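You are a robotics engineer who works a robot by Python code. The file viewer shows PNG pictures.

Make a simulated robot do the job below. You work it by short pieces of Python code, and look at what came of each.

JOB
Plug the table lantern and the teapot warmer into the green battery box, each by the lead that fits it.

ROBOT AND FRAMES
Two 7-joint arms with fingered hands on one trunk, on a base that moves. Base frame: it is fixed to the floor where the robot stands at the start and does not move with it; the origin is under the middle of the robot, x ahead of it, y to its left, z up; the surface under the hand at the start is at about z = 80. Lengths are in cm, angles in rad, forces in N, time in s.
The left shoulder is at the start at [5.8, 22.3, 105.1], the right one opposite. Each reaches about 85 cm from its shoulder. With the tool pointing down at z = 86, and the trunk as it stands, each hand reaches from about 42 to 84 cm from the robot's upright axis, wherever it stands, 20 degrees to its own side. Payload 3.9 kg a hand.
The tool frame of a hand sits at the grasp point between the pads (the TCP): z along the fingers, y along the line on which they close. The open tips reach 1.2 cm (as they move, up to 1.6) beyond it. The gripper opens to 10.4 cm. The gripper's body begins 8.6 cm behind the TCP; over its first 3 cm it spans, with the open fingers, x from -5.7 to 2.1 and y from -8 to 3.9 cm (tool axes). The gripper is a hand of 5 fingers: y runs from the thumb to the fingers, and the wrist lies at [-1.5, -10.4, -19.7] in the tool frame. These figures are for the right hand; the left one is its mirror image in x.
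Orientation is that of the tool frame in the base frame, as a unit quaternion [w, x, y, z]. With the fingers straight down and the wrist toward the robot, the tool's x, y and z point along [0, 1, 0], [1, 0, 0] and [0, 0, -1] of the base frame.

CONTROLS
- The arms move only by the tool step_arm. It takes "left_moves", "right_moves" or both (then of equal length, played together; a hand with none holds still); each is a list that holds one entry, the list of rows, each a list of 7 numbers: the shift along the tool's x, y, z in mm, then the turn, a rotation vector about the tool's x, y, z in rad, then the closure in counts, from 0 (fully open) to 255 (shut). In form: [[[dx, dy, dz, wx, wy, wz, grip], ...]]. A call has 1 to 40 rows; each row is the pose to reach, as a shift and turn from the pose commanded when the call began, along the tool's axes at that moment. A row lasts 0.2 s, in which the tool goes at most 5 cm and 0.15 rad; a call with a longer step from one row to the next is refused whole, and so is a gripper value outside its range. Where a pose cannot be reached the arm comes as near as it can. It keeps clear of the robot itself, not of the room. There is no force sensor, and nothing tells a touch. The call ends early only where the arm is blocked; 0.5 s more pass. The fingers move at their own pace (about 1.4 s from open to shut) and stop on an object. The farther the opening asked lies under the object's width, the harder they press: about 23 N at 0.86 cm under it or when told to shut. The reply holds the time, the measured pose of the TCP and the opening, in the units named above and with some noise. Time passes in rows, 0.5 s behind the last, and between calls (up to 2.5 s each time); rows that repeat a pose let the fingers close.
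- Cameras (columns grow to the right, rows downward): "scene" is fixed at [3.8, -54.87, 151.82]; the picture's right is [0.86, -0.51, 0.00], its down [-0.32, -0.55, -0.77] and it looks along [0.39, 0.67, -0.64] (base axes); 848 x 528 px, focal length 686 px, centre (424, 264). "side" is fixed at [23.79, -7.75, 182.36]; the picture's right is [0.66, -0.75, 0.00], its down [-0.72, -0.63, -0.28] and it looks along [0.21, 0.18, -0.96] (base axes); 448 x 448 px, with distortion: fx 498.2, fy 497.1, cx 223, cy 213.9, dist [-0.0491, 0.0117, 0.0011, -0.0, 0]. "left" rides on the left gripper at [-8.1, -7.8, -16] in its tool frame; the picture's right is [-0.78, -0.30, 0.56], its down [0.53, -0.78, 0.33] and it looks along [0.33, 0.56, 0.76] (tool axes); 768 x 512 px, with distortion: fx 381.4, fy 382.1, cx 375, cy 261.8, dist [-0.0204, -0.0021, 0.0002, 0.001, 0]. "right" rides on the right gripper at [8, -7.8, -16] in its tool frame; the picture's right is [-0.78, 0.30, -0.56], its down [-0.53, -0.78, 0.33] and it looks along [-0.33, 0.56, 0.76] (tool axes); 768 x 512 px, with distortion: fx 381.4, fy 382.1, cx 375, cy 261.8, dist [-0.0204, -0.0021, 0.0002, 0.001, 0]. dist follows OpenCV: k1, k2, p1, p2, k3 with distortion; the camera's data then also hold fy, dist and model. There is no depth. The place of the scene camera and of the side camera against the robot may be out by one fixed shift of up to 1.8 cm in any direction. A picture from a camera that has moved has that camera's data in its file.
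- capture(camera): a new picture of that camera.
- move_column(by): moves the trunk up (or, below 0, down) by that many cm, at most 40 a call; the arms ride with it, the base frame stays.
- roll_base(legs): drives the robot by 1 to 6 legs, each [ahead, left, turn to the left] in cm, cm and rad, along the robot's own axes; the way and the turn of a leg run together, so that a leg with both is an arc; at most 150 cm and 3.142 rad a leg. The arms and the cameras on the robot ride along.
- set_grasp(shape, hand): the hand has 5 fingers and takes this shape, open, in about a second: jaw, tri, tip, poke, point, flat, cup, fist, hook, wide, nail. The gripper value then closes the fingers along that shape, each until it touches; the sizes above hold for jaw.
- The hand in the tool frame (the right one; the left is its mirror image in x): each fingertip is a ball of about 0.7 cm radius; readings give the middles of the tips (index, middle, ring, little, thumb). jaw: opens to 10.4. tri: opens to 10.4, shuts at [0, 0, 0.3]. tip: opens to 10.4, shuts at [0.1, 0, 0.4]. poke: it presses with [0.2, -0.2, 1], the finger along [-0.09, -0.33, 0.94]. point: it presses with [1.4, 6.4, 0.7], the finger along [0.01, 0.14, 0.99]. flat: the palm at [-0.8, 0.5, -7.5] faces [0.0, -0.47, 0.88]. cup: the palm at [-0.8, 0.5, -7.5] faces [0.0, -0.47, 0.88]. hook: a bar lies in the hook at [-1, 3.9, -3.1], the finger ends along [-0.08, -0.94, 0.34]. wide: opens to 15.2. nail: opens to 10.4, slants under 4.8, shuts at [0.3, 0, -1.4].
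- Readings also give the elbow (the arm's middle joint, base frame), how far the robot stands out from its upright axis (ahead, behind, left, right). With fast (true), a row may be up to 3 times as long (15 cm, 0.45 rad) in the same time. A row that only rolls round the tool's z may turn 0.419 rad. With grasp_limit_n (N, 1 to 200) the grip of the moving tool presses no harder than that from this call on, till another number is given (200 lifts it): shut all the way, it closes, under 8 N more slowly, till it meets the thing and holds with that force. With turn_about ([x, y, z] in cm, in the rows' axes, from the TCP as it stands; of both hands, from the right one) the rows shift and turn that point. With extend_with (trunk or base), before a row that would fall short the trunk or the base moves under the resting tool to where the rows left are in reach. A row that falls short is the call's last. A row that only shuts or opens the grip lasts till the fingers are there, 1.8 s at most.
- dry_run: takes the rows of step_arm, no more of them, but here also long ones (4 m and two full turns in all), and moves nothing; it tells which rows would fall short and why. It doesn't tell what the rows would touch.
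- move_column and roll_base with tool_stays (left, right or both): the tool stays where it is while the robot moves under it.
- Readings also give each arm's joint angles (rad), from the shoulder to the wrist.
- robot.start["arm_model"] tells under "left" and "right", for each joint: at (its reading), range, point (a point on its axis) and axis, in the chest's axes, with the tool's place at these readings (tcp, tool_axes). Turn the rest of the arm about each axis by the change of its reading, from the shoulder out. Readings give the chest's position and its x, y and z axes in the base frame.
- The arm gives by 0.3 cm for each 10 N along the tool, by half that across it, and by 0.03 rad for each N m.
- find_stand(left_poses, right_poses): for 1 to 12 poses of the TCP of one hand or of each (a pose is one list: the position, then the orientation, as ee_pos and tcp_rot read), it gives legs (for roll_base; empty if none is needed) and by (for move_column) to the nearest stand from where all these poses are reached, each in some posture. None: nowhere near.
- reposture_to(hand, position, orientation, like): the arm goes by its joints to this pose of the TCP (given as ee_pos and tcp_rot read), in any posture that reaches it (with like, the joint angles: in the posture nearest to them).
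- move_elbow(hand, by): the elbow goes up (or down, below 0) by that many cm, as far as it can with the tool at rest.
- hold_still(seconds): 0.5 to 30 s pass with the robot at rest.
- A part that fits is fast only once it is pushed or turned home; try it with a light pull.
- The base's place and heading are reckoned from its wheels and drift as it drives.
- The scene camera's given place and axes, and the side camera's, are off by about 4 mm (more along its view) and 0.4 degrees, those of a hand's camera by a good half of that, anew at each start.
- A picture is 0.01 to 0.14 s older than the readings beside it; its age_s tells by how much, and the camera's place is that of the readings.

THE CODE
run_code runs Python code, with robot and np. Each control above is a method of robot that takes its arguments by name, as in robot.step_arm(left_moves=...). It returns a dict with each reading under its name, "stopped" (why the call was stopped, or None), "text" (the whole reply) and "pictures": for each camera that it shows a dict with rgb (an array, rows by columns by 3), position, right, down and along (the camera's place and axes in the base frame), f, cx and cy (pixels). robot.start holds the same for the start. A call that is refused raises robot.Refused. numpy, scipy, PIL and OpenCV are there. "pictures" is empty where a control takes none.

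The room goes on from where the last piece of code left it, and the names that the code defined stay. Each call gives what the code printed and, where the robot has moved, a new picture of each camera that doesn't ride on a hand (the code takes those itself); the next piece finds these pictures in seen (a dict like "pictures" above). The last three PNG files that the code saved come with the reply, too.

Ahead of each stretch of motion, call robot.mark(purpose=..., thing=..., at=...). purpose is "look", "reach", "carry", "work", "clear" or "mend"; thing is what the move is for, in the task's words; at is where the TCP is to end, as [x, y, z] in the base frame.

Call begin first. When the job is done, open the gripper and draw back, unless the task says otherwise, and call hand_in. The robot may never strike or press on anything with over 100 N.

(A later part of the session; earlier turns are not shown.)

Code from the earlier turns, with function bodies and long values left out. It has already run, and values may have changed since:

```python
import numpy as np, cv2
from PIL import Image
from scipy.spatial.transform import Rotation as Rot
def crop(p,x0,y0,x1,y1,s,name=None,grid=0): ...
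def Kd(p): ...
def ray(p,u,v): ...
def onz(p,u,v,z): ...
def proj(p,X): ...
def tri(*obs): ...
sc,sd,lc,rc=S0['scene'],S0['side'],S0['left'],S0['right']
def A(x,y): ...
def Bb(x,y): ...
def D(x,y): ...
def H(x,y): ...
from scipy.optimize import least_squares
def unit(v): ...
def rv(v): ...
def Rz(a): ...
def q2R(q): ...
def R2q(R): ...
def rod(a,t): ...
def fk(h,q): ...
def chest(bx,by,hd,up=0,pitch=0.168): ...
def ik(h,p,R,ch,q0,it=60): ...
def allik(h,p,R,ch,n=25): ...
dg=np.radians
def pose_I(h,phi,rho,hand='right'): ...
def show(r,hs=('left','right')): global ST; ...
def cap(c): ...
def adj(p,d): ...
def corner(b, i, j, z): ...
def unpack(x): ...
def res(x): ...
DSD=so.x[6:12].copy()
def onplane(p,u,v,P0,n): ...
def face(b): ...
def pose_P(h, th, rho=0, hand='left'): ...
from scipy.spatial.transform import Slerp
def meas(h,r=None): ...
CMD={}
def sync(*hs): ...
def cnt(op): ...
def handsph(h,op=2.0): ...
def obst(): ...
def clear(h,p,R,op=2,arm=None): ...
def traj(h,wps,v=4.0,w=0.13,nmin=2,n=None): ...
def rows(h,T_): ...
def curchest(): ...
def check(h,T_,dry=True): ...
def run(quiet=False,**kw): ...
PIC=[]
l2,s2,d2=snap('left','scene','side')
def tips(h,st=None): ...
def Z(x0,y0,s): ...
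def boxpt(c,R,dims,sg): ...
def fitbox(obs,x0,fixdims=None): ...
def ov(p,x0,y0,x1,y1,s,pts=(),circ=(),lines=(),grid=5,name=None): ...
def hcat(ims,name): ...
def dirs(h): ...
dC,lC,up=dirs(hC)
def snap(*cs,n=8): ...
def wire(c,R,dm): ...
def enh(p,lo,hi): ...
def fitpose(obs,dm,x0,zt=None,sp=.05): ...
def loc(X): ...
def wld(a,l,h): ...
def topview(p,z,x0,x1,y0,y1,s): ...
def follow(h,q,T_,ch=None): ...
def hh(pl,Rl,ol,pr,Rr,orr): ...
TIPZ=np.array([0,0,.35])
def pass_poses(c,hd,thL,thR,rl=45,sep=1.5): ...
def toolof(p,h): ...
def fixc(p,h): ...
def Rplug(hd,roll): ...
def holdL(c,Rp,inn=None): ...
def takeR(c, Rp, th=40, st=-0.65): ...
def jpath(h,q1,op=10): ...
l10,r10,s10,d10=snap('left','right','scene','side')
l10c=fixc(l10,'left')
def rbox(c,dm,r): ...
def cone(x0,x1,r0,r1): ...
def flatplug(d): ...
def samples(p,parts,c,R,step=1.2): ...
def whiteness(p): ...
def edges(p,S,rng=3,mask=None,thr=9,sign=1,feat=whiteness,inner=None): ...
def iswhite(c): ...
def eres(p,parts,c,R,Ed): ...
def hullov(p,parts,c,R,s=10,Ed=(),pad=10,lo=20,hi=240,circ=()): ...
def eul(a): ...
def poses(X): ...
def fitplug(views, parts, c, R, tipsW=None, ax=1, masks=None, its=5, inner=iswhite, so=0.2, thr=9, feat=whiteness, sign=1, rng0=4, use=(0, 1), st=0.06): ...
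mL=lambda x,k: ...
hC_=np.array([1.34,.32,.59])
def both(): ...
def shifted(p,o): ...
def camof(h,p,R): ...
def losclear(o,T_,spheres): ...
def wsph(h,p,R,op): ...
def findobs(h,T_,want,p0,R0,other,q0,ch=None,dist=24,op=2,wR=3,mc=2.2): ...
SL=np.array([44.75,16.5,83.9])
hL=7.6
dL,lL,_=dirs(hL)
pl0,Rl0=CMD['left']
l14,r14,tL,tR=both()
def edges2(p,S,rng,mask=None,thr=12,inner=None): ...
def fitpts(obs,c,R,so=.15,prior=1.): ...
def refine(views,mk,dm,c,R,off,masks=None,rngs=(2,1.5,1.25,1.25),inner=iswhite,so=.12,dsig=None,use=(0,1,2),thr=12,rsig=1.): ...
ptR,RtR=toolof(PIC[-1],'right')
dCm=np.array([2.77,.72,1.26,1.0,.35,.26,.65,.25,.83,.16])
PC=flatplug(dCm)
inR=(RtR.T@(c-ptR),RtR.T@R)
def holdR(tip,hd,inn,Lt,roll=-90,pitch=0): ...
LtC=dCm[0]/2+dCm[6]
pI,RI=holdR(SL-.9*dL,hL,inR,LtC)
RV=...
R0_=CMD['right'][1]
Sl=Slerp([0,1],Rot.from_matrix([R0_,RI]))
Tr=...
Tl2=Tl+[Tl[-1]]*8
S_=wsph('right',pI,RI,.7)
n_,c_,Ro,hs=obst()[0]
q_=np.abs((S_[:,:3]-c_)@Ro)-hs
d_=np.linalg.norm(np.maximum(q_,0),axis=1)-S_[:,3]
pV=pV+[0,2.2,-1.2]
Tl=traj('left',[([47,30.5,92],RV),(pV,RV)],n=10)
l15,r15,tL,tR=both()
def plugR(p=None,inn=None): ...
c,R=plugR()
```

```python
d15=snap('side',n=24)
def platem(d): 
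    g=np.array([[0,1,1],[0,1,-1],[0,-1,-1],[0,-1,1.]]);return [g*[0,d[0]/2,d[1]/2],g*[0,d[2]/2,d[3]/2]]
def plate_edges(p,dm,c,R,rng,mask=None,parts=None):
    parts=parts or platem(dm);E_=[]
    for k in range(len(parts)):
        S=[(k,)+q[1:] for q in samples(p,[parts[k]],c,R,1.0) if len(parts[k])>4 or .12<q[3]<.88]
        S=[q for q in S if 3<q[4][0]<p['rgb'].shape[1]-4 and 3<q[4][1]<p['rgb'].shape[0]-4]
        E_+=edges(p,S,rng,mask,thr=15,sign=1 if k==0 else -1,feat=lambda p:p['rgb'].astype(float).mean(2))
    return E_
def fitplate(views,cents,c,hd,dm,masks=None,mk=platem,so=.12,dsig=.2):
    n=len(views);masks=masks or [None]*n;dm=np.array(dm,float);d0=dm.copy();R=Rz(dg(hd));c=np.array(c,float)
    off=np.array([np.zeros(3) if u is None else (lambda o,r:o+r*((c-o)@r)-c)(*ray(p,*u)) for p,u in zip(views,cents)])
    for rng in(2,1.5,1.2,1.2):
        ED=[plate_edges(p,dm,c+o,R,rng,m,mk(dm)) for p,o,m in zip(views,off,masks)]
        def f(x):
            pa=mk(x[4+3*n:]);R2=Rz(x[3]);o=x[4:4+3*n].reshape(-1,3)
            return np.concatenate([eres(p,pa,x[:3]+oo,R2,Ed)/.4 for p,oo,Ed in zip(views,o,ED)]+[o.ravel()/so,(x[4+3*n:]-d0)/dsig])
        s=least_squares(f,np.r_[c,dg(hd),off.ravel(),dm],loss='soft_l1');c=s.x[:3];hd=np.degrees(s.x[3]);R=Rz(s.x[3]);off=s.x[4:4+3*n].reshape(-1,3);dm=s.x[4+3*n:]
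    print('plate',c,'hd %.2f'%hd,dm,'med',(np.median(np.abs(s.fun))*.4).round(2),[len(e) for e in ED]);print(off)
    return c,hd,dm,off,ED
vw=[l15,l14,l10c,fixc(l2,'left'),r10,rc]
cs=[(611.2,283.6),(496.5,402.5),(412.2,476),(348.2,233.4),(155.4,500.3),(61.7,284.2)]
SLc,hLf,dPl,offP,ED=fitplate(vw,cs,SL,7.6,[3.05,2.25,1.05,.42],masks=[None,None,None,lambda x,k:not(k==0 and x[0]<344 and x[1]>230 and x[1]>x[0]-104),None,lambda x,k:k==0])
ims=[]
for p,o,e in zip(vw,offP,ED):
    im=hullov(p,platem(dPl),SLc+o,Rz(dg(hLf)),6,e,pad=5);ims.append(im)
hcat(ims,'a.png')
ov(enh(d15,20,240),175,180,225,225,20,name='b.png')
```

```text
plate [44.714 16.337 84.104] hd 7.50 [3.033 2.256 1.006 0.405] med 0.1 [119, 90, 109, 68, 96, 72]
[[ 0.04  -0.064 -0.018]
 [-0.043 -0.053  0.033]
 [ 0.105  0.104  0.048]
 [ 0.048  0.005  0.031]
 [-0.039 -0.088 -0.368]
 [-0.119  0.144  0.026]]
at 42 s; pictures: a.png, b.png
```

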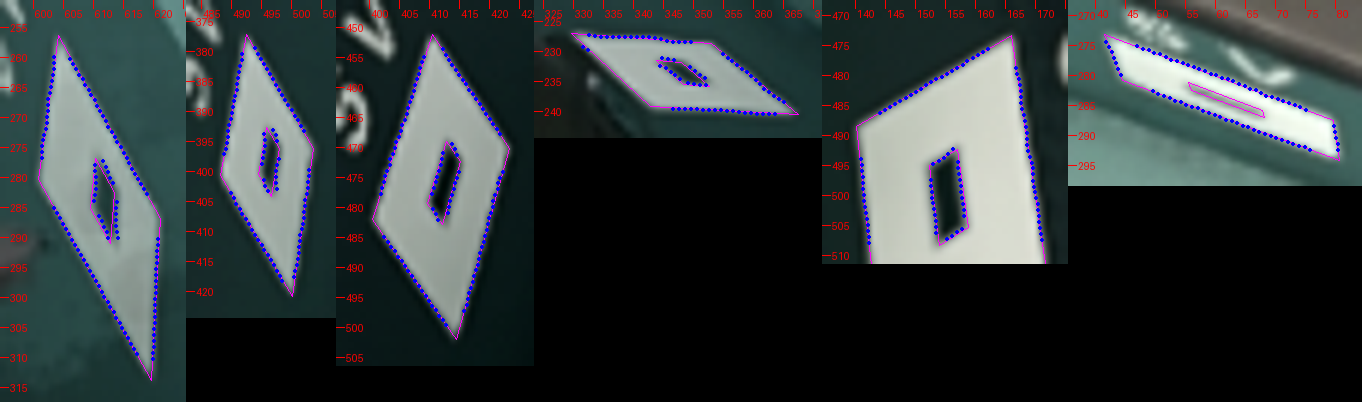

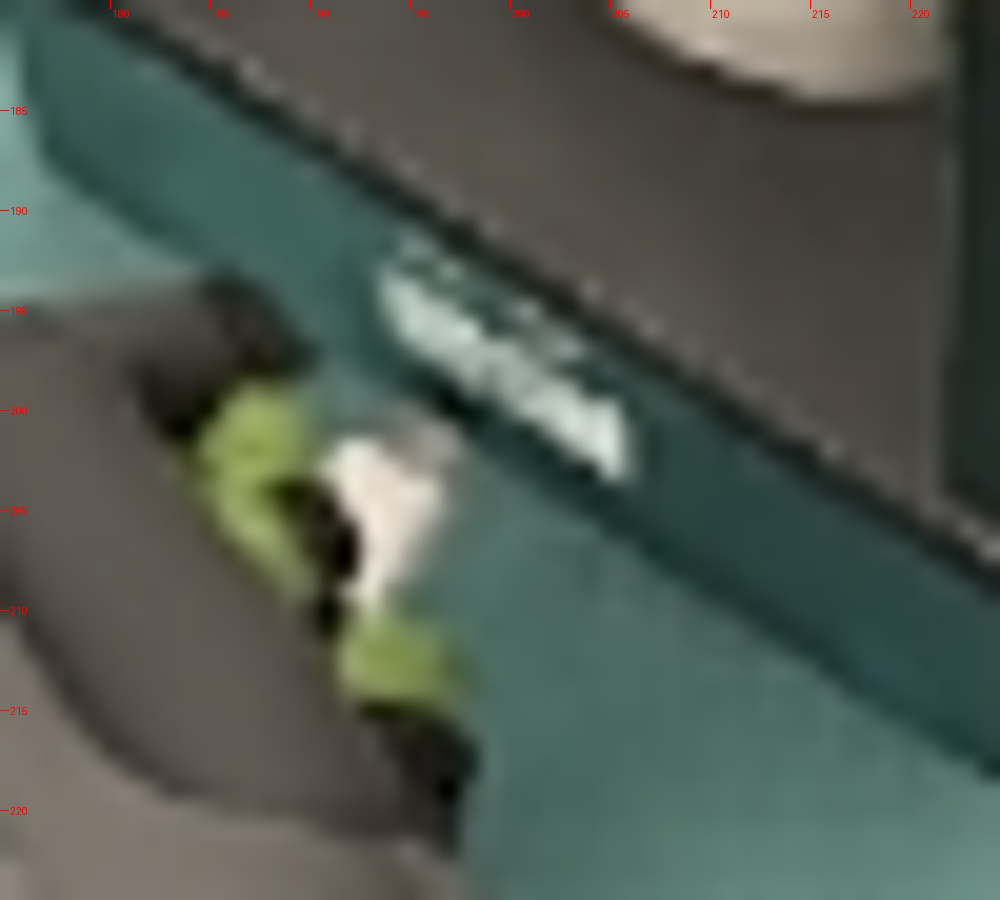

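```python
def tieplate(p,c,hd,dm,u=None,mask=None,mk=platem,rngs=(2,1.5,1.2)):
    R=Rz(dg(hd));o=np.zeros(3)
    if u is not None:
        a,r=ray(p,*u);o=a+r*((c-a)@r)-c
    v=unit(c-p['position']);e1=unit(np.cross(v,[.1,.2,1]));e2=np.cross(v,e1)
    for rng in rngs:
        Ed=plate_edges(p,dm,c+o,R,rng,mask,mk(dm))
        s=least_squares(lambda x:eres(p,mk(dm),c+o+x[0]*e1+x[1]*e2,R,Ed)/.4,[0,0],loss='soft_l1');o=o+s.x[0]*e1+s.x[1]*e2
    return shifted(p,o),Ed
def report(c,R,Lt,S,hd,roll=-90):
    d,l,u=dirs(hd);tip=c+Lt*R[:,0];e=(tip-S)@np.array([d,l,u]).T
    ypr=np.degrees(Rot.from_matrix(Rz(dg(hd)).T@R@rod([1,0,0],dg(-roll))).as_euler('ZYX'))
    print('tip ahead,left,up (cm)',e,' yaw,pitch(down+),roll',ypr);return e,ypr
l15s=shifted(l15,offP[0]);d15s,Ed=tieplate(adj(d15,DSD),SLc,hLf,dPl,(199.6,198.1),lambda x,k:k==0)
c,R=plugR(PIC[r15['id']])
z11=Z(590,235,11)
ob=[(l15s,hC_*[1,-1,-1],z11(527,400)),(l15s,hC_*[1,-1,1],z11(535,545)),(l15s,hC_*[1,1,1],z11(592,618)),(l15s,[LtC,.1,.38],z11(418,605)),(d15s,hC_*[1,-1,1],(191.6,201.2)),(d15s,hC_*[1,-1,-1],(196.7,204))]
c1,R1,_=fitpts(ob,c,R,so=.01,prior=.03)
m15=lambda x,k:x[0]<666 or (x[1]<262 and x[0]<675)
c1,R1,off,ED,_=refine([l15s,d15s],flatplug,dCm,c1,R1,np.zeros((2,3)),masks=[m15,lambda x,k:x[1]<209 and (x[0]>193.5 or x[1]<202.3)],so=.005,rngs=(1.5,1.25,1.25),rsig=.04,inner=None)
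report(c1,R1,LtC,SLc,hLf);print('kinematic');report(c,R,LtC,SLc,hLf)
ax=[[SLc-1.2*dL,SLc]]
hcat([hullov(l15s,PC,c1,R1,8,ED[0],pad=25),hullov(d15s,PC+[q@Rz(dg(hLf)).T@R1+(SLc-c1)@R1 for q in platem(dPl)],c1,R1,22,ED[1]+Ed,pad=4)],'a.png')
```

```text
pts c [41.91  16.339 83.957] [  7.504  -0.052 -91.015] [0. 0. 0.] max 2.08
fit c [41.886 16.346 84.091] ypr [  6.983   4.136 -89.823] off [0. 0. 0.] n [78, 10] med 0.15 sig [0.016 0.046 0.025] [0.625 0.703 1.338] dims []
tip ahead,left,up (cm) [-0.773  0.359 -0.16 ]  yaw,pitch(down+),roll [-0.514  4.136  0.177]
kinematic
tip ahead,left,up (cm) [-0.854  0.134 -0.384]  yaw,pitch(down+),roll [ 0.117 -0.022  0.156]
at 42 s; pictures: a.png
```

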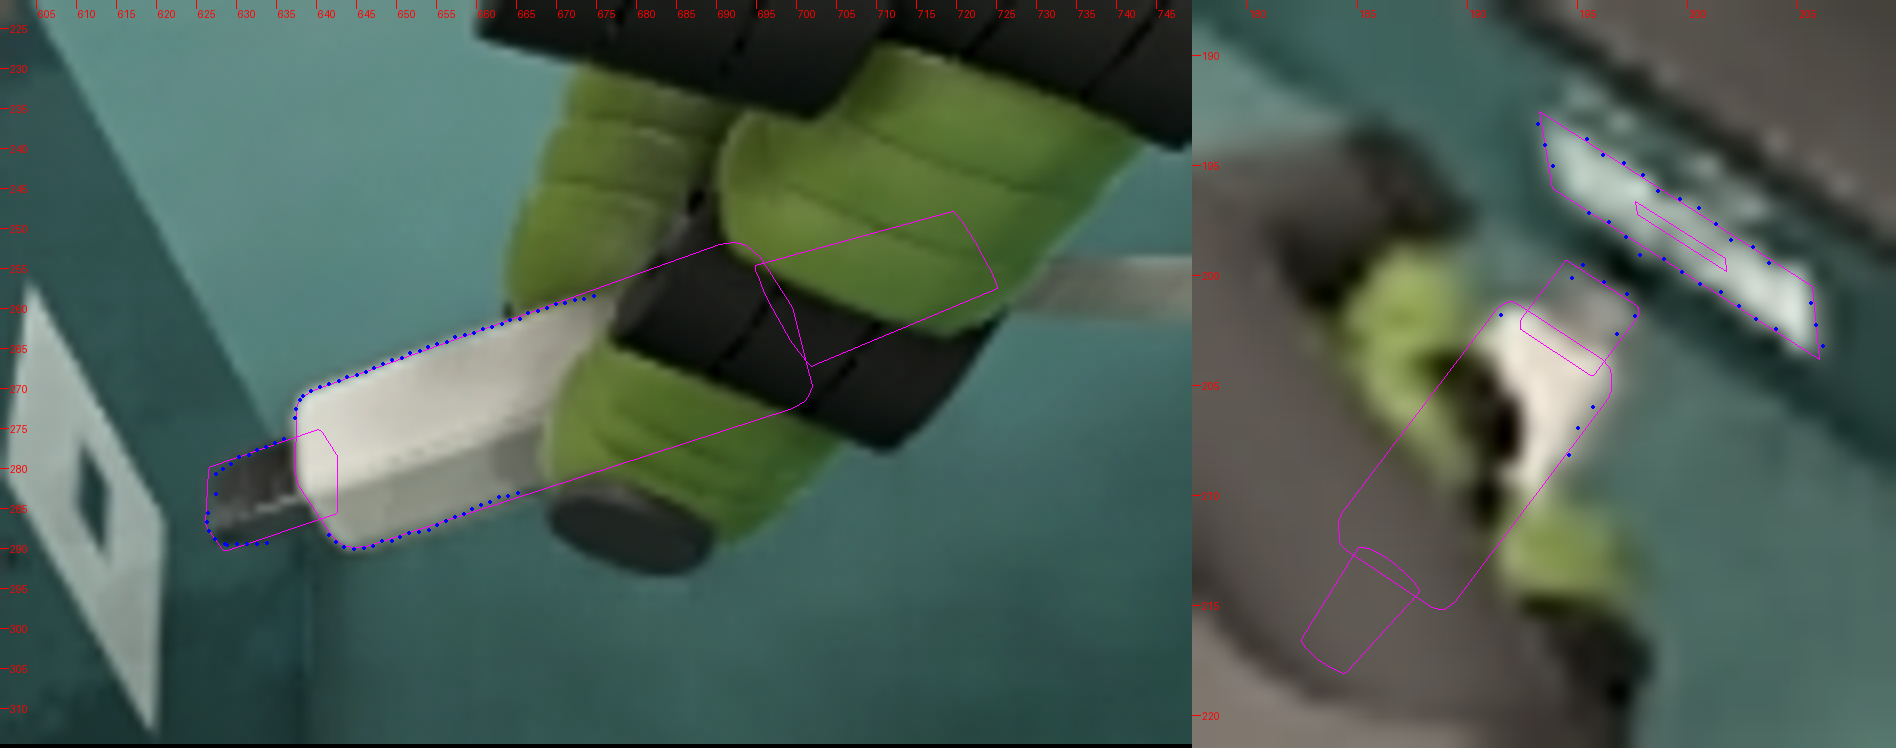

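```python
def nudge(h,tipW,dvec,hd,dypr=(0,0,0)):
    d,l,u=dirs(hd);Q=rod(u,dg(dypr[0]))@rod(l,dg(dypr[1]))@rod(d,dg(dypr[2]));p,R=CMD[h]
    return tipW+Q@(p-tipW)+np.array(dvec)@np.array([d,l,u]),Q@R
tipW=c1+LtC*R1[:,0]
p1,Rn=nudge('right',tipW,[.55,-.36,.16],hLf,(.5,-2.5,0))
print({k:round(float(v),1) for k,v in clear('right',p1,Rn,.7).items() if v<4})
robot.mark(purpose='work',thing='small plug of the white lead, into the table lantern',at=list(map(float,p1+.9*dL)))
run(right=traj('right',[(p1,Rn)],n=4))
l16,r16,tL,tR=both();d16=snap('side',n=24)
l16s,_=tieplate(l16,SLc,hLf,dPl,(611.2,283.6),lambda x,k:k==0 and (x[1]<274 or x[1]>294 or x[0]<608))
d16s=dict(d15s);d16s['rgb']=d16['rgb']
cg=tipW+np.array([.55,-.36,.16])@np.array(dirs(hLf));Rg=Rn@RI.T@R1;cg=cg-LtC*Rg[:,0]
hcat([hullov(l16s,PC,cg,Rg,8,pad=22),hullov(d16s,PC,cg,Rg,22,pad=8)],'a.png')
```

```text
{'box': 1.1, 'lbase': 2.5, 'table': 3.4}
t 43.4 stopped None
right [41.55, 15.78, 84.36] [0.354, -0.057, 0.932, 0.05] open 0.61 
  tips [[0.17, 1.03, 0.37], [-0.8, -0.2, -5.85], [-2.51, -0.37, -6.63], [-3.71, -0.54, -7.02], [0.01, -1.17, 0.35]] 
  q [1.346, 0.143, -1.972, 1.738, 0.166, -0.649, 0.469] elbow [33.18, -24.96, 111.02]
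right err [-0.128 -0.023 -0.079] rot [-1.  1.  2.] mrad open 0.61
at 44 s; pictures: scene, side, a.png
```

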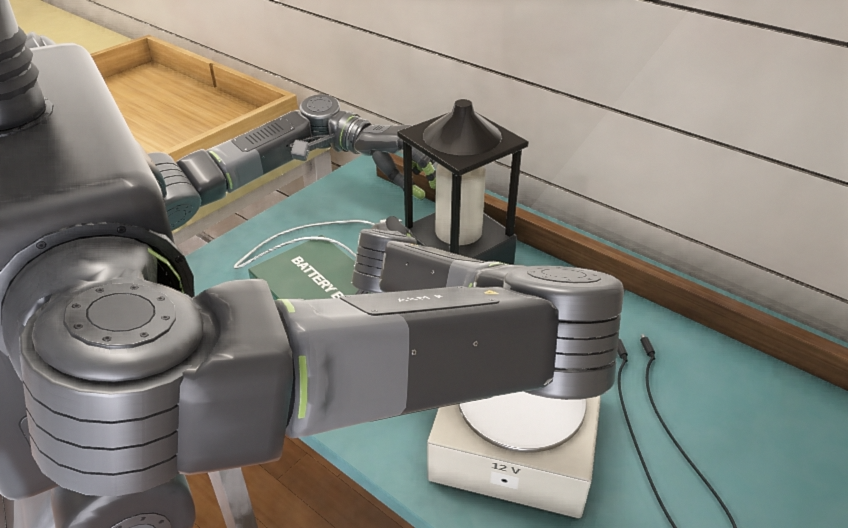

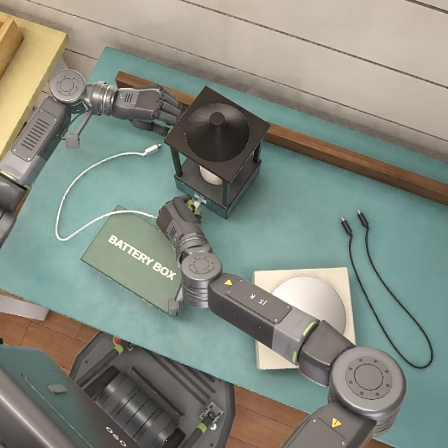

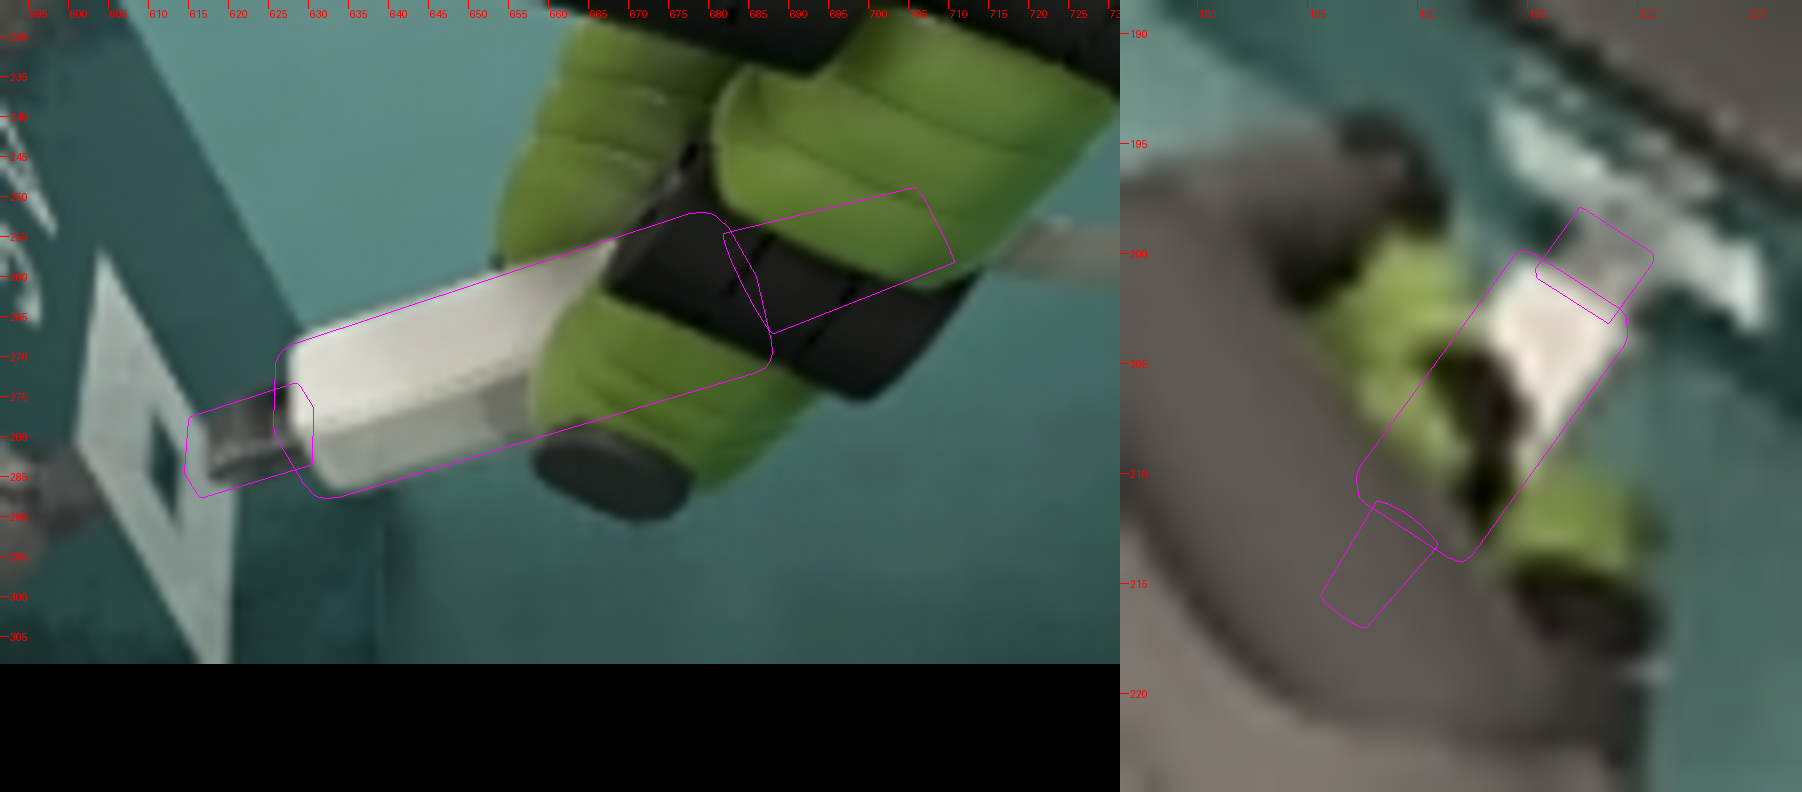

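```python
m16=lambda x,k:x[0]<655 or (x[1]<258 and x[0]<665)
c2,R2,off,ED,_=refine([l16s,d16s],flatplug,dCm,cg-.09*dL,Rg,np.zeros((2,3)),masks=[m16,lambda x,k:k==0 and x[1]<209 and (x[0]>195.5 or x[1]<202.3)],so=.005,rngs=(1.5,1.25,1.25),rsig=.03,inner=None)
e2,y2=report(c2,R2,LtC,SLc,hLf)
hcat([hullov(l16s,PC,c2,R2,8,ED[0],pad=22),hullov(d16s,PC,c2,R2,22,ED[1],pad=8)],'a.png')
```

```text
fit c [42.348 16.044 84.206] ypr [  7.685   1.231 -89.543] off [-0.  0.  0.] n [73, 7] med 0.22 sig [0.018 0.043 0.023] [0.659 0.668 1.156] dims []
tip ahead,left,up (cm) [-0.35   0.024  0.059]  yaw,pitch(down+),roll [0.188 1.231 0.457]
at 44 s; pictures: a.png
```

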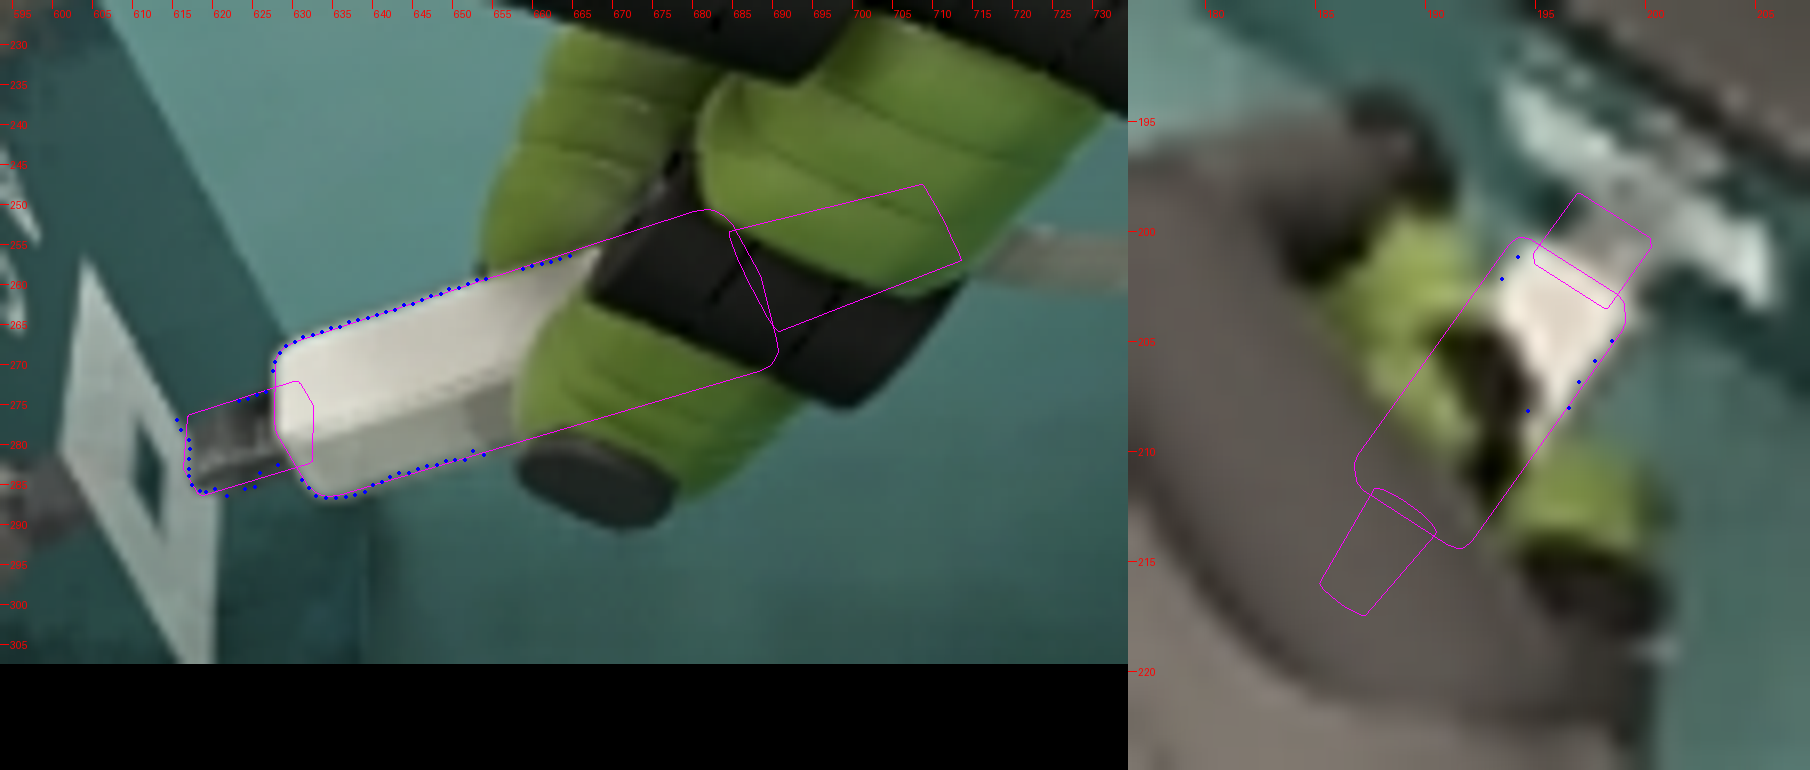

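```python
dL,lL,_=dirs(hLf)
p1,Rn=nudge('right',tipW,[.68,0,-.045],hLf)
run(right=traj('right',[(p1,Rn)],n=5))
l17,r17,tL,tR=both();d17=snap('side',n=24);print(ST['right_fingertips'])
l17s=dict(l16s);l17s['rgb']=l17['rgb'];d17s=dict(d15s);d17s['rgb']=d17['rgb']
cg=c2+.68*dL-.045*up
hcat([hullov(l17s,PC+[q@Rz(dg(hLf)).T@R2+(SLc-cg)@R2 for q in platem(dPl)],cg,R2,10,pad=8),hullov(d17s,PC,cg,R2,22,pad=8)],'a.png')
```

```text
t 44.9 stopped None
right [42.13, 15.85, 84.42] [0.353, -0.058, 0.932, 0.051] open 0.6 
  tips [[0.17, 1.03, 0.37], [-0.8, -0.2, -5.85], [-2.51, -0.37, -6.63], [-3.71, -0.54, -7.02], [0.0, -1.13, 0.23]] 
  q [1.354, 0.14, -1.97, 1.721, 0.182, -0.63, 0.464] elbow [33.29, -25.03, 111.67]
right err [-0.222 -0.041  0.026] rot [0. 3. 5.] mrad open 0.6
[[0.17, 1.03, 0.37], [-0.8, -0.2, -5.85], [-2.51, -0.37, -6.63], [-3.71, -0.54, -7.02], [0.0, -1.13, 0.23]]
at 45 s; pictures: scene, side, a.png
```

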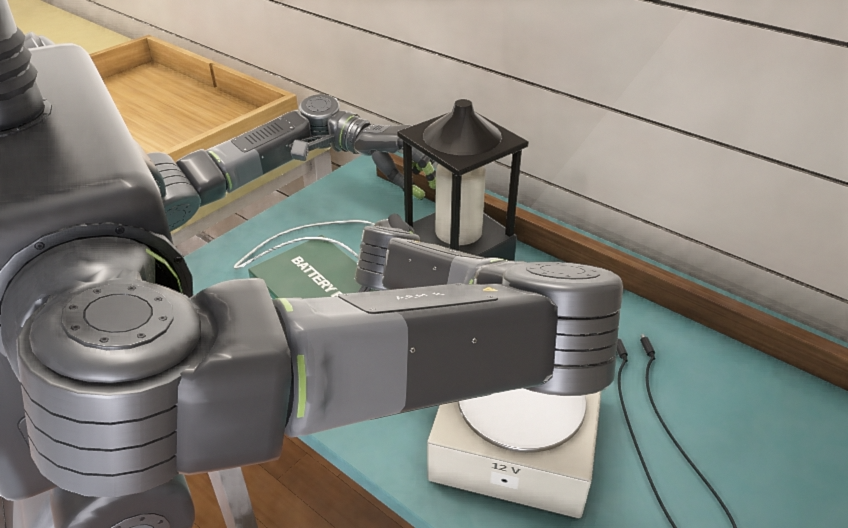

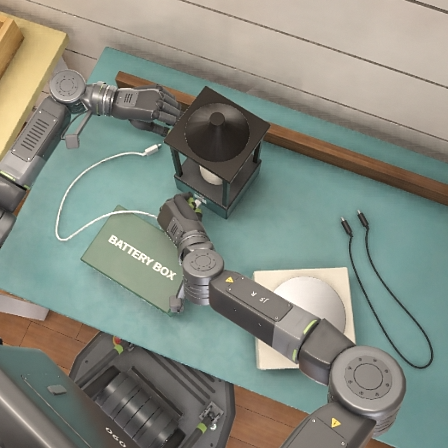

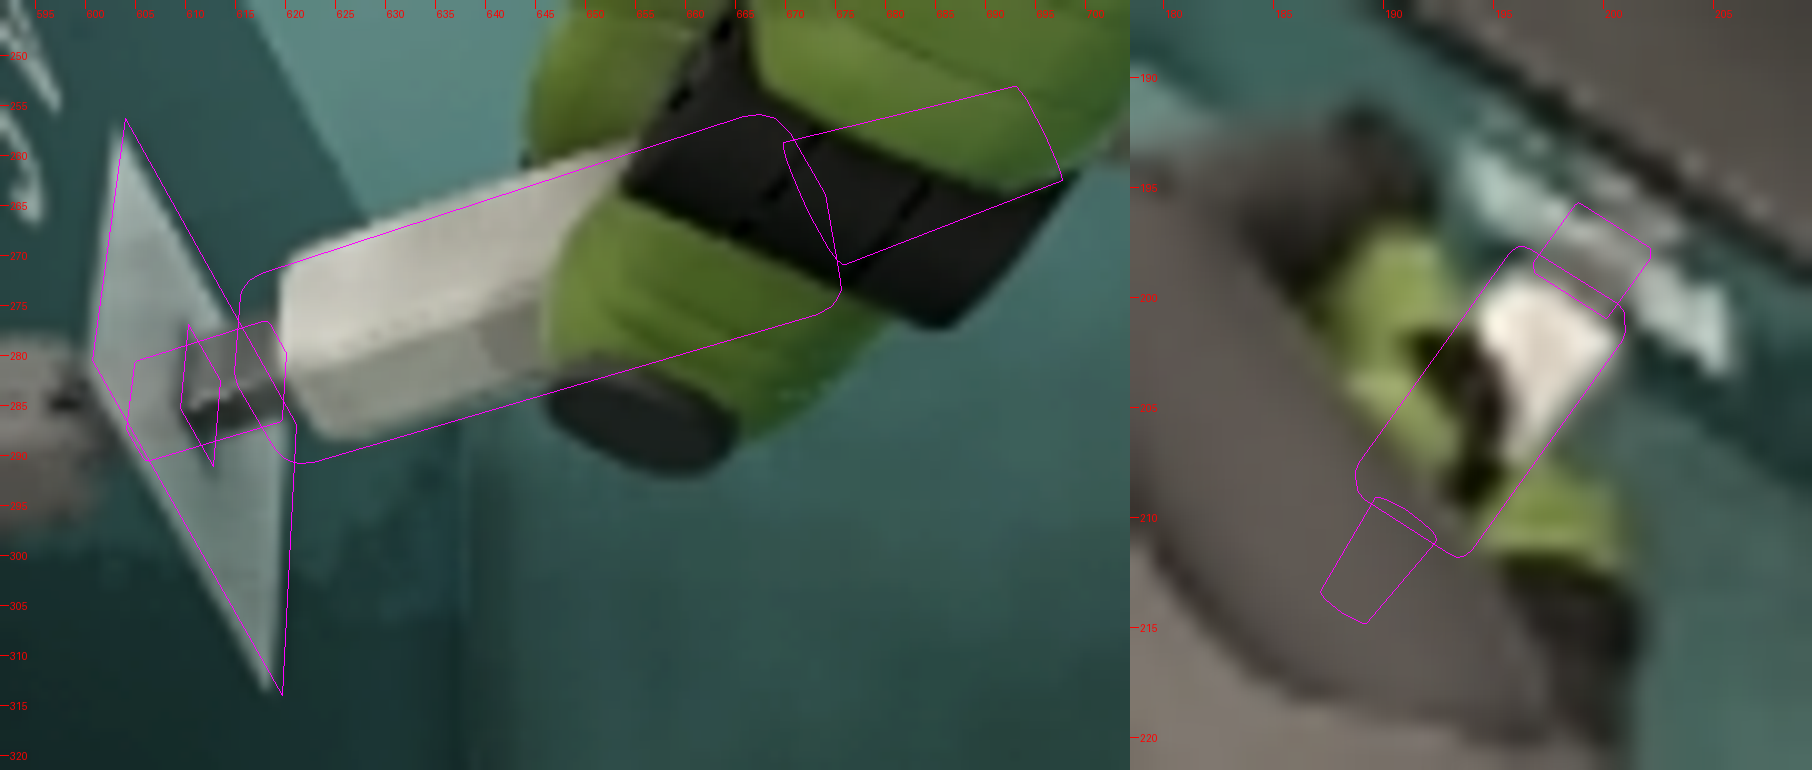

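```python
l17s,Ep=tieplate(l17,SLc,hLf,dPl,(610.2,283.6),lambda x,k:k==0 and (x[1]<272 or x[1]>292 or x[0]<607))
m17=lambda x,k:k==0 and (x[0]<643 or (x[1]<262 and x[0]<653))
print('lantern moved',(l17s['position']-l16s['position'])@np.array(dirs(hLf)).T)
c3,R3,off,ED,_=refine([l17s,shifted(d17s,.07*dL)],flatplug,dCm,c2+.35*dL,R2,np.zeros((2,3)),masks=[m17,lambda x,k:k==0 and x[1]<207 and (x[0]>197 or x[1]<201)],so=.005,rngs=(2,1.5,1.25,1.25),rsig=.03,inner=None)
report(c3,R3,LtC,SLc,hLf)
hcat([ov(enh(l17,20,200),600,266,632,298,26),ov(enh(l17s,20,200),600,266,632,298,26,lines=[q[[0,1,2,3,0]]@Rz(dg(hLf)).T+SLc for q in platem(dPl)]+wire(c3+(LtC-.325)*R3[:,0],R3,[.65,.25,.83]))],'a.png')
hcat([ov(enh(l15,20,200),604,268,646,298,20),ov(enh(l16,20,200),604,268,646,298,20)],'b.png')
```

```text
lantern moved [-0.059  0.046  0.045]
fit c [42.733 16.084 84.272] ypr [  6.321   3.056 -88.943] off [-0.  0. -0.] n [50, 7] med 0.09 sig [0.018 0.042 0.022] [0.716 0.818 1.439] dims []
tip ahead,left,up (cm) [ 0.035 -0.034  0.06 ]  yaw,pitch(down+),roll [-1.176  3.056  1.057]
at 45 s; pictures: a.png, b.png
```

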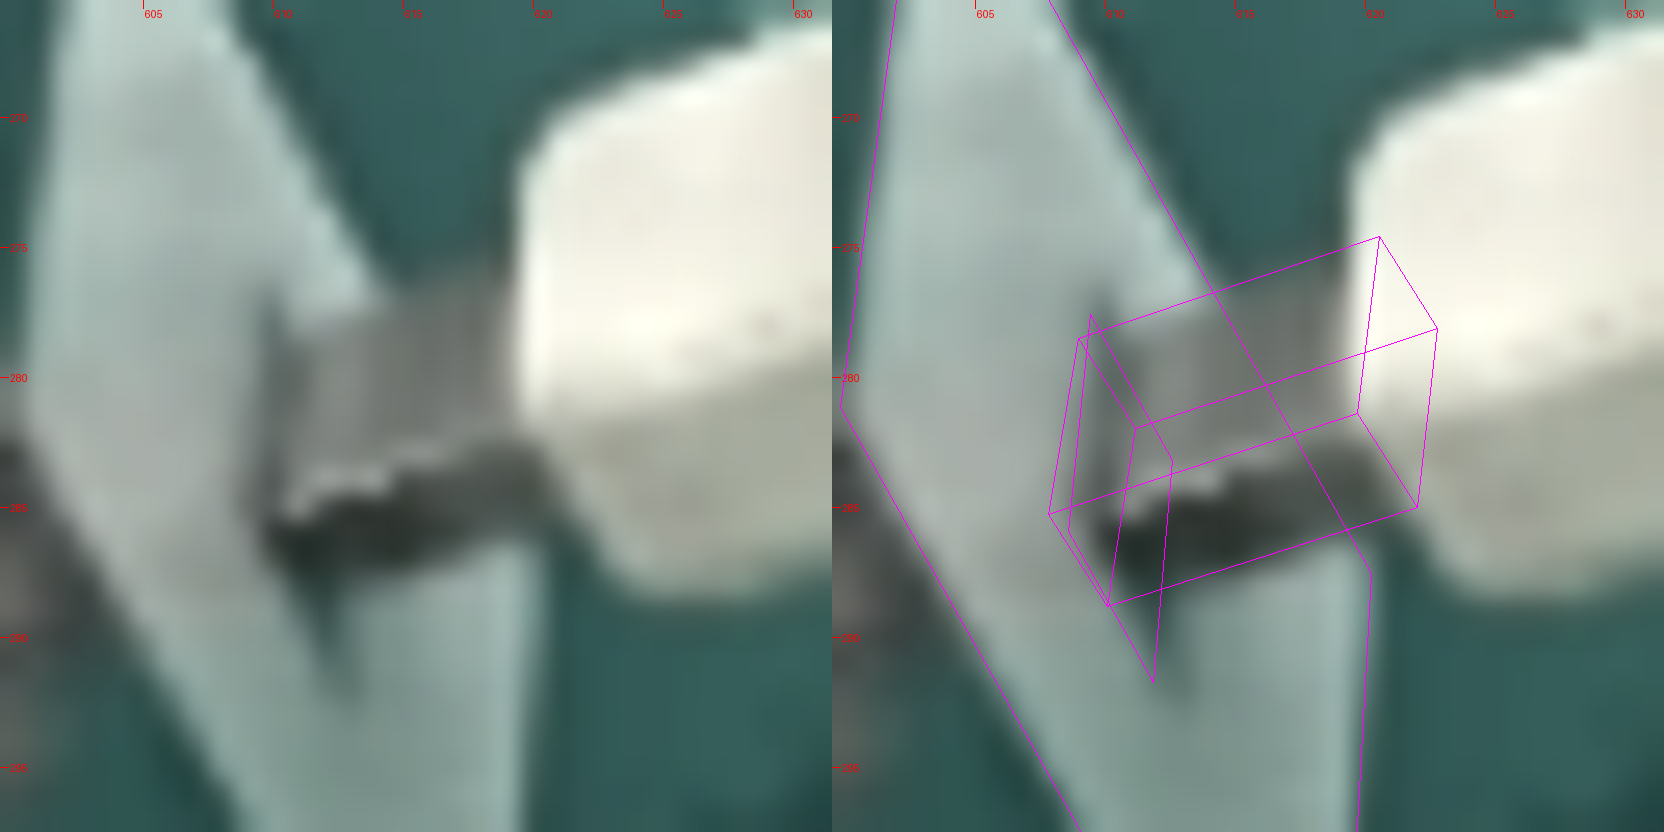

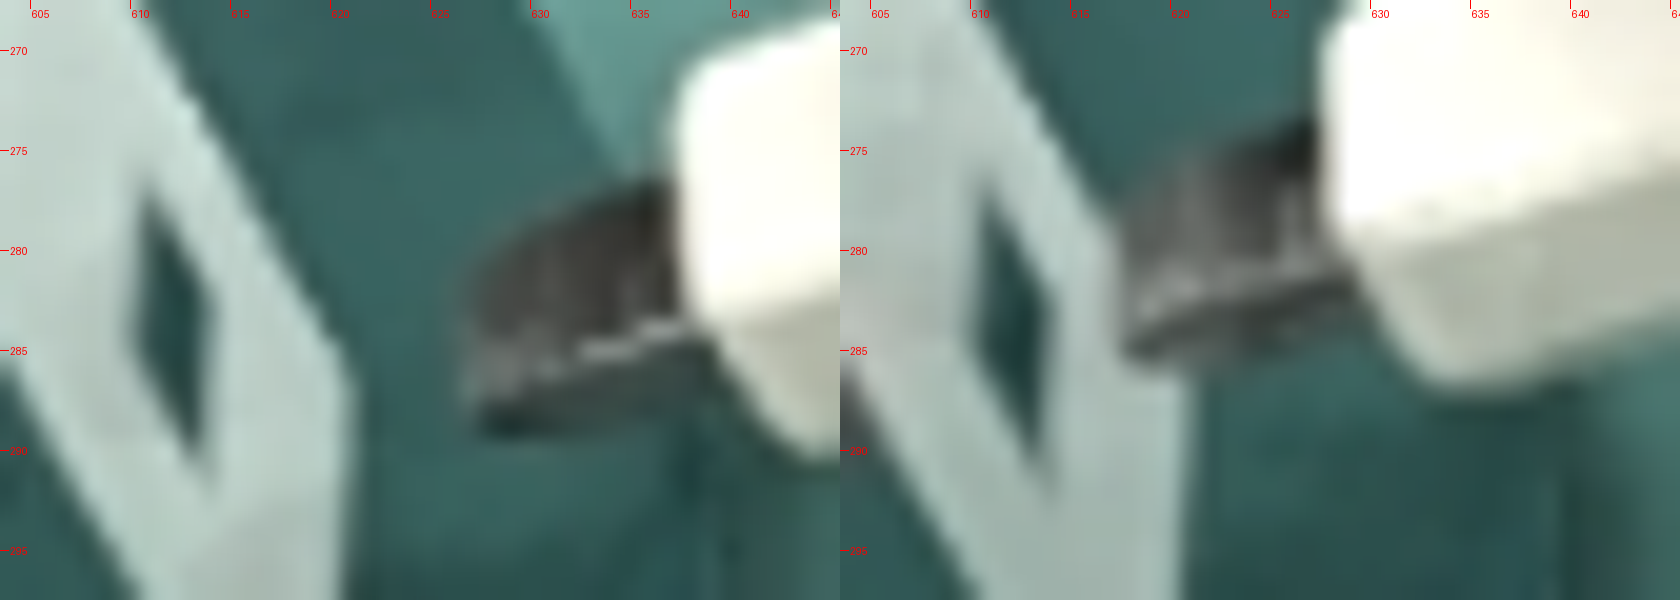

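```python
pa,_=nudge('right',tipW,[-.27,.02,-.06],hLf);pb,_=nudge('right',tipW,[-.25,.04,-.12],hLf);pc_,_=nudge('right',tipW,[.3,.04,-.17],hLf)
g=255
run(right=[(pa,Rn,g),(pb,Rn,g),(pb,Rn,g)]+[(pb+(pc_-pb)*t,Rn,g) for t in(.25,.5,.75,1)])
l18,r18,tL,tR=both();d18=snap('side',n=24);print(ST['right_fingertips'])
l18s,Ep=tieplate(l18,SLc,hLf,dPl,(609.5,283.8),lambda x,k:k==0 and (x[1]<268 or x[1]>294 or x[0]<605),rngs=(3,2,1.5,1.2))
print('plate px',proj(l16s,SLc),proj(l17s,SLc),proj(l18s,SLc))
hcat([ov(enh(l17,20,200),592,250,672,320,11),ov(enh(l18,20,200),592,250,672,320,11)],'a.png')
```

```text
t 46.6 stopped None
right [42.16, 16.09, 84.26] [0.352, -0.059, 0.933, 0.05] open 0.61 
  tips [[0.14, 0.95, 0.46], [-0.8, -0.2, -5.85], [-2.51, -0.37, -6.63], [-3.71, -0.54, -7.02], [0.0, -1.13, 0.23]] 
  q [1.349, 0.134, -1.97, 1.707, 0.182, -0.62, 0.461] elbow [33.15, -24.87, 111.42]
right err [-0.484  0.12   0.036] rot [-3.  5.  6.] mrad open 0.61
[[0.14, 0.95, 0.46], [-0.8, -0.2, -5.85], [-2.51, -0.37, -6.63], [-3.71, -0.54, -7.02], [0.0, -1.13, 0.23]]
plate px [[611.562 283.935]] [[610.632 284.557]] [[610.37  284.909]]
at 47 s; pictures: scene, side, a.png
```

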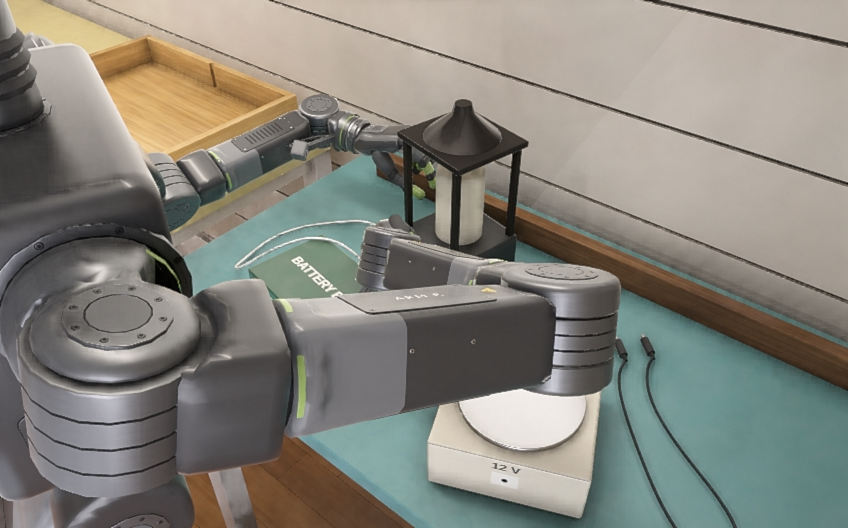

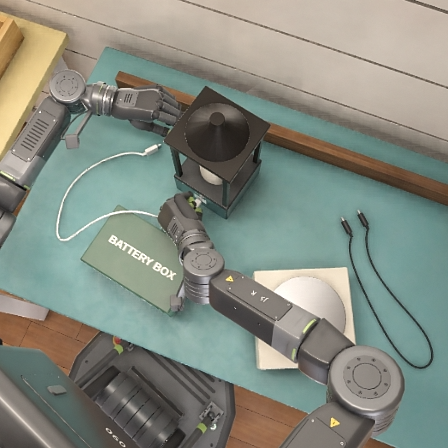

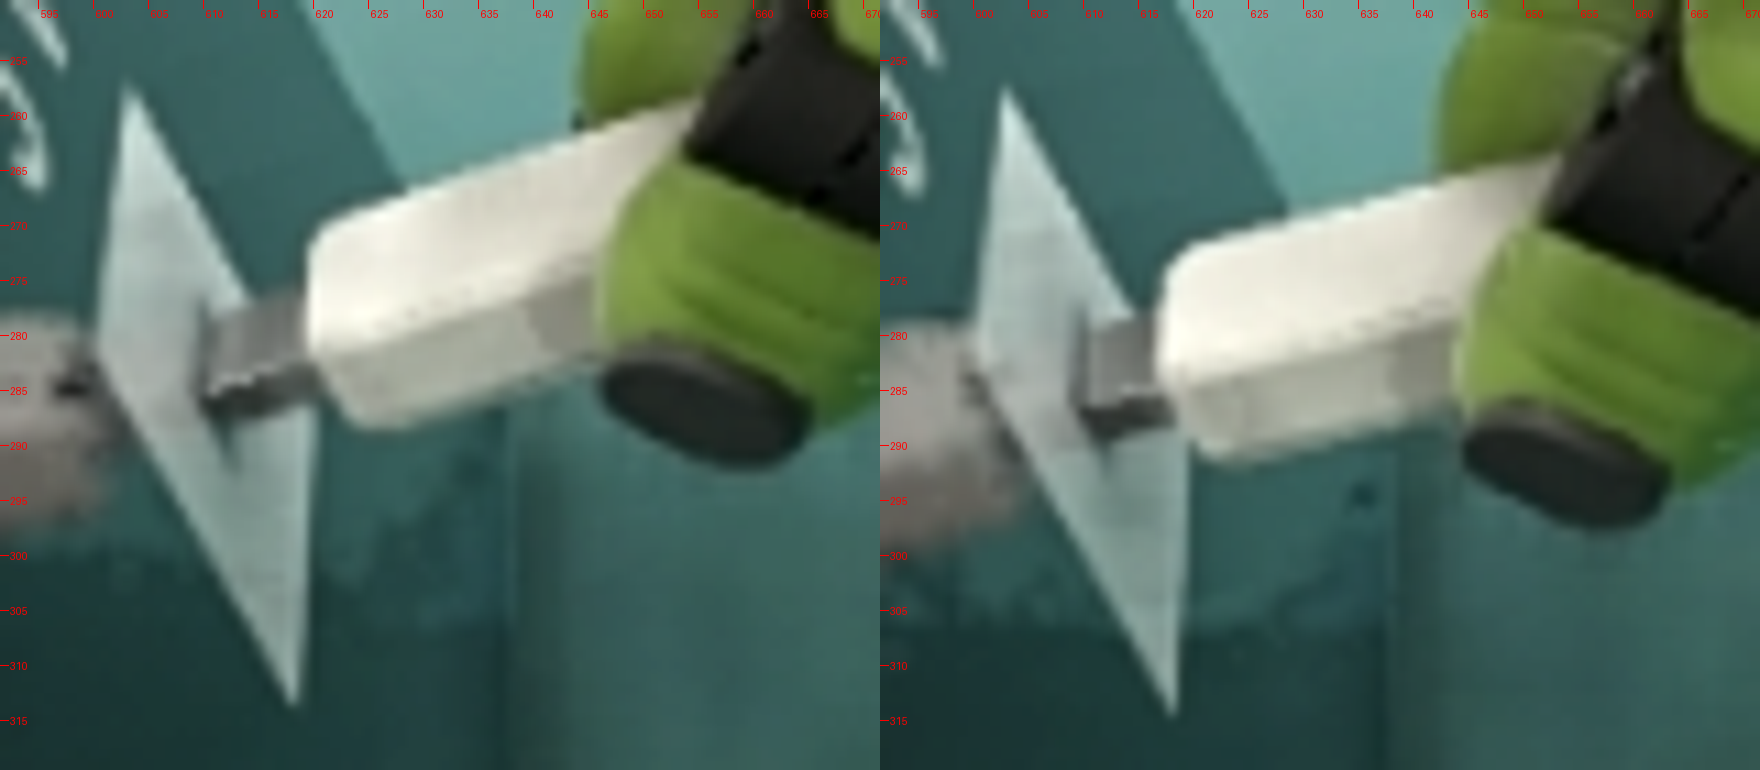

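```python
s18=snap('scene')
def shift2(a,b,x0,y0,x1,y1):
    A_=cv2.cvtColor(a['rgb'][y0:y1,x0:x1],cv2.COLOR_RGB2GRAY).astype(np.float32);B_=cv2.cvtColor(b['rgb'][y0:y1,x0:x1],cv2.COLOR_RGB2GRAY).astype(np.float32)
    w=np.eye(2,3,dtype=np.float32);cc,w=cv2.findTransformECC(A_,B_,w,cv2.MOTION_TRANSLATION,(3,100,1e-6),None,1);return w[:,2],round(cc,3)
print('lantern roof in scene',shift2(s10,s18,430,95,535,170),'side',shift2(d15,d18,200,85,275,160))
print('left cam: far wall',shift2(l16,l18,20,20,180,130),'strip',shift2(l16,l18,260,440,400,510))
m18=lambda x,k:k==0 and (x[0]<641 or (x[1]<268 and x[0]<651))
c4,R4,off,ED,_=refine([l18s,dict(d15s,rgb=d18['rgb'])],flatplug,dCm,c3+.15*dL-.15*up,rod(lL,dg(-5))@R3,np.zeros((2,3)),masks=[m18,lambda x,k:k==0 and x[1]<207 and (x[0]>197 or x[1]<201)],so=.005,rngs=(2.5,1.5,1.25,1.25),rsig=.05,inner=None)
report(c4,R4,LtC,SLc,hLf)
hcat([hullov(l18s,PC,c4,R4,10,ED[0],pad=8),hullov(dict(d15s,rgb=d18['rgb']),PC,c4,R4,22,ED[1],pad=8)],'a.png')
for p in(r15,r16,r17,r18):
    pt,Rt=toolof(PIC[p['id']],'right');print(((pt+Rt@TIPZ)-SLc)@np.array(dirs(hLf)).T)
hcat([Image.fromarray(r16['rgb']),Image.fromarray(r18['rgb'])],'b.png')
```

```text
lantern roof in scene (array([ 0.013, -0.016], dtype=float32), 0.997) side (array([0.003, 0.013], dtype=float32), 0.999)
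left cam: far wall (array([-2.822,  1.408], dtype=float32), 0.967) strip (array([0.11 , 0.244], dtype=float32), 0.997)
fit c [42.851 16.179 84.088] ypr [  5.901  -2.395 -90.604] off [ 0. -0. -0.] n [50, 8] med 0.09 sig [0.017 0.035 0.019] [0.689 0.87  1.546] dims []
tip ahead,left,up (cm) [0.165 0.029 0.069]  yaw,pitch(down+),roll [-1.596 -2.395 -0.604]
[-3.403  0.243 -0.252]
[-2.979 -0.016 -0.12 ]
[-2.573  0.042  0.211]
[-2.249  0.148 -0.185]
at 47 s; pictures: a.png, b.png
```

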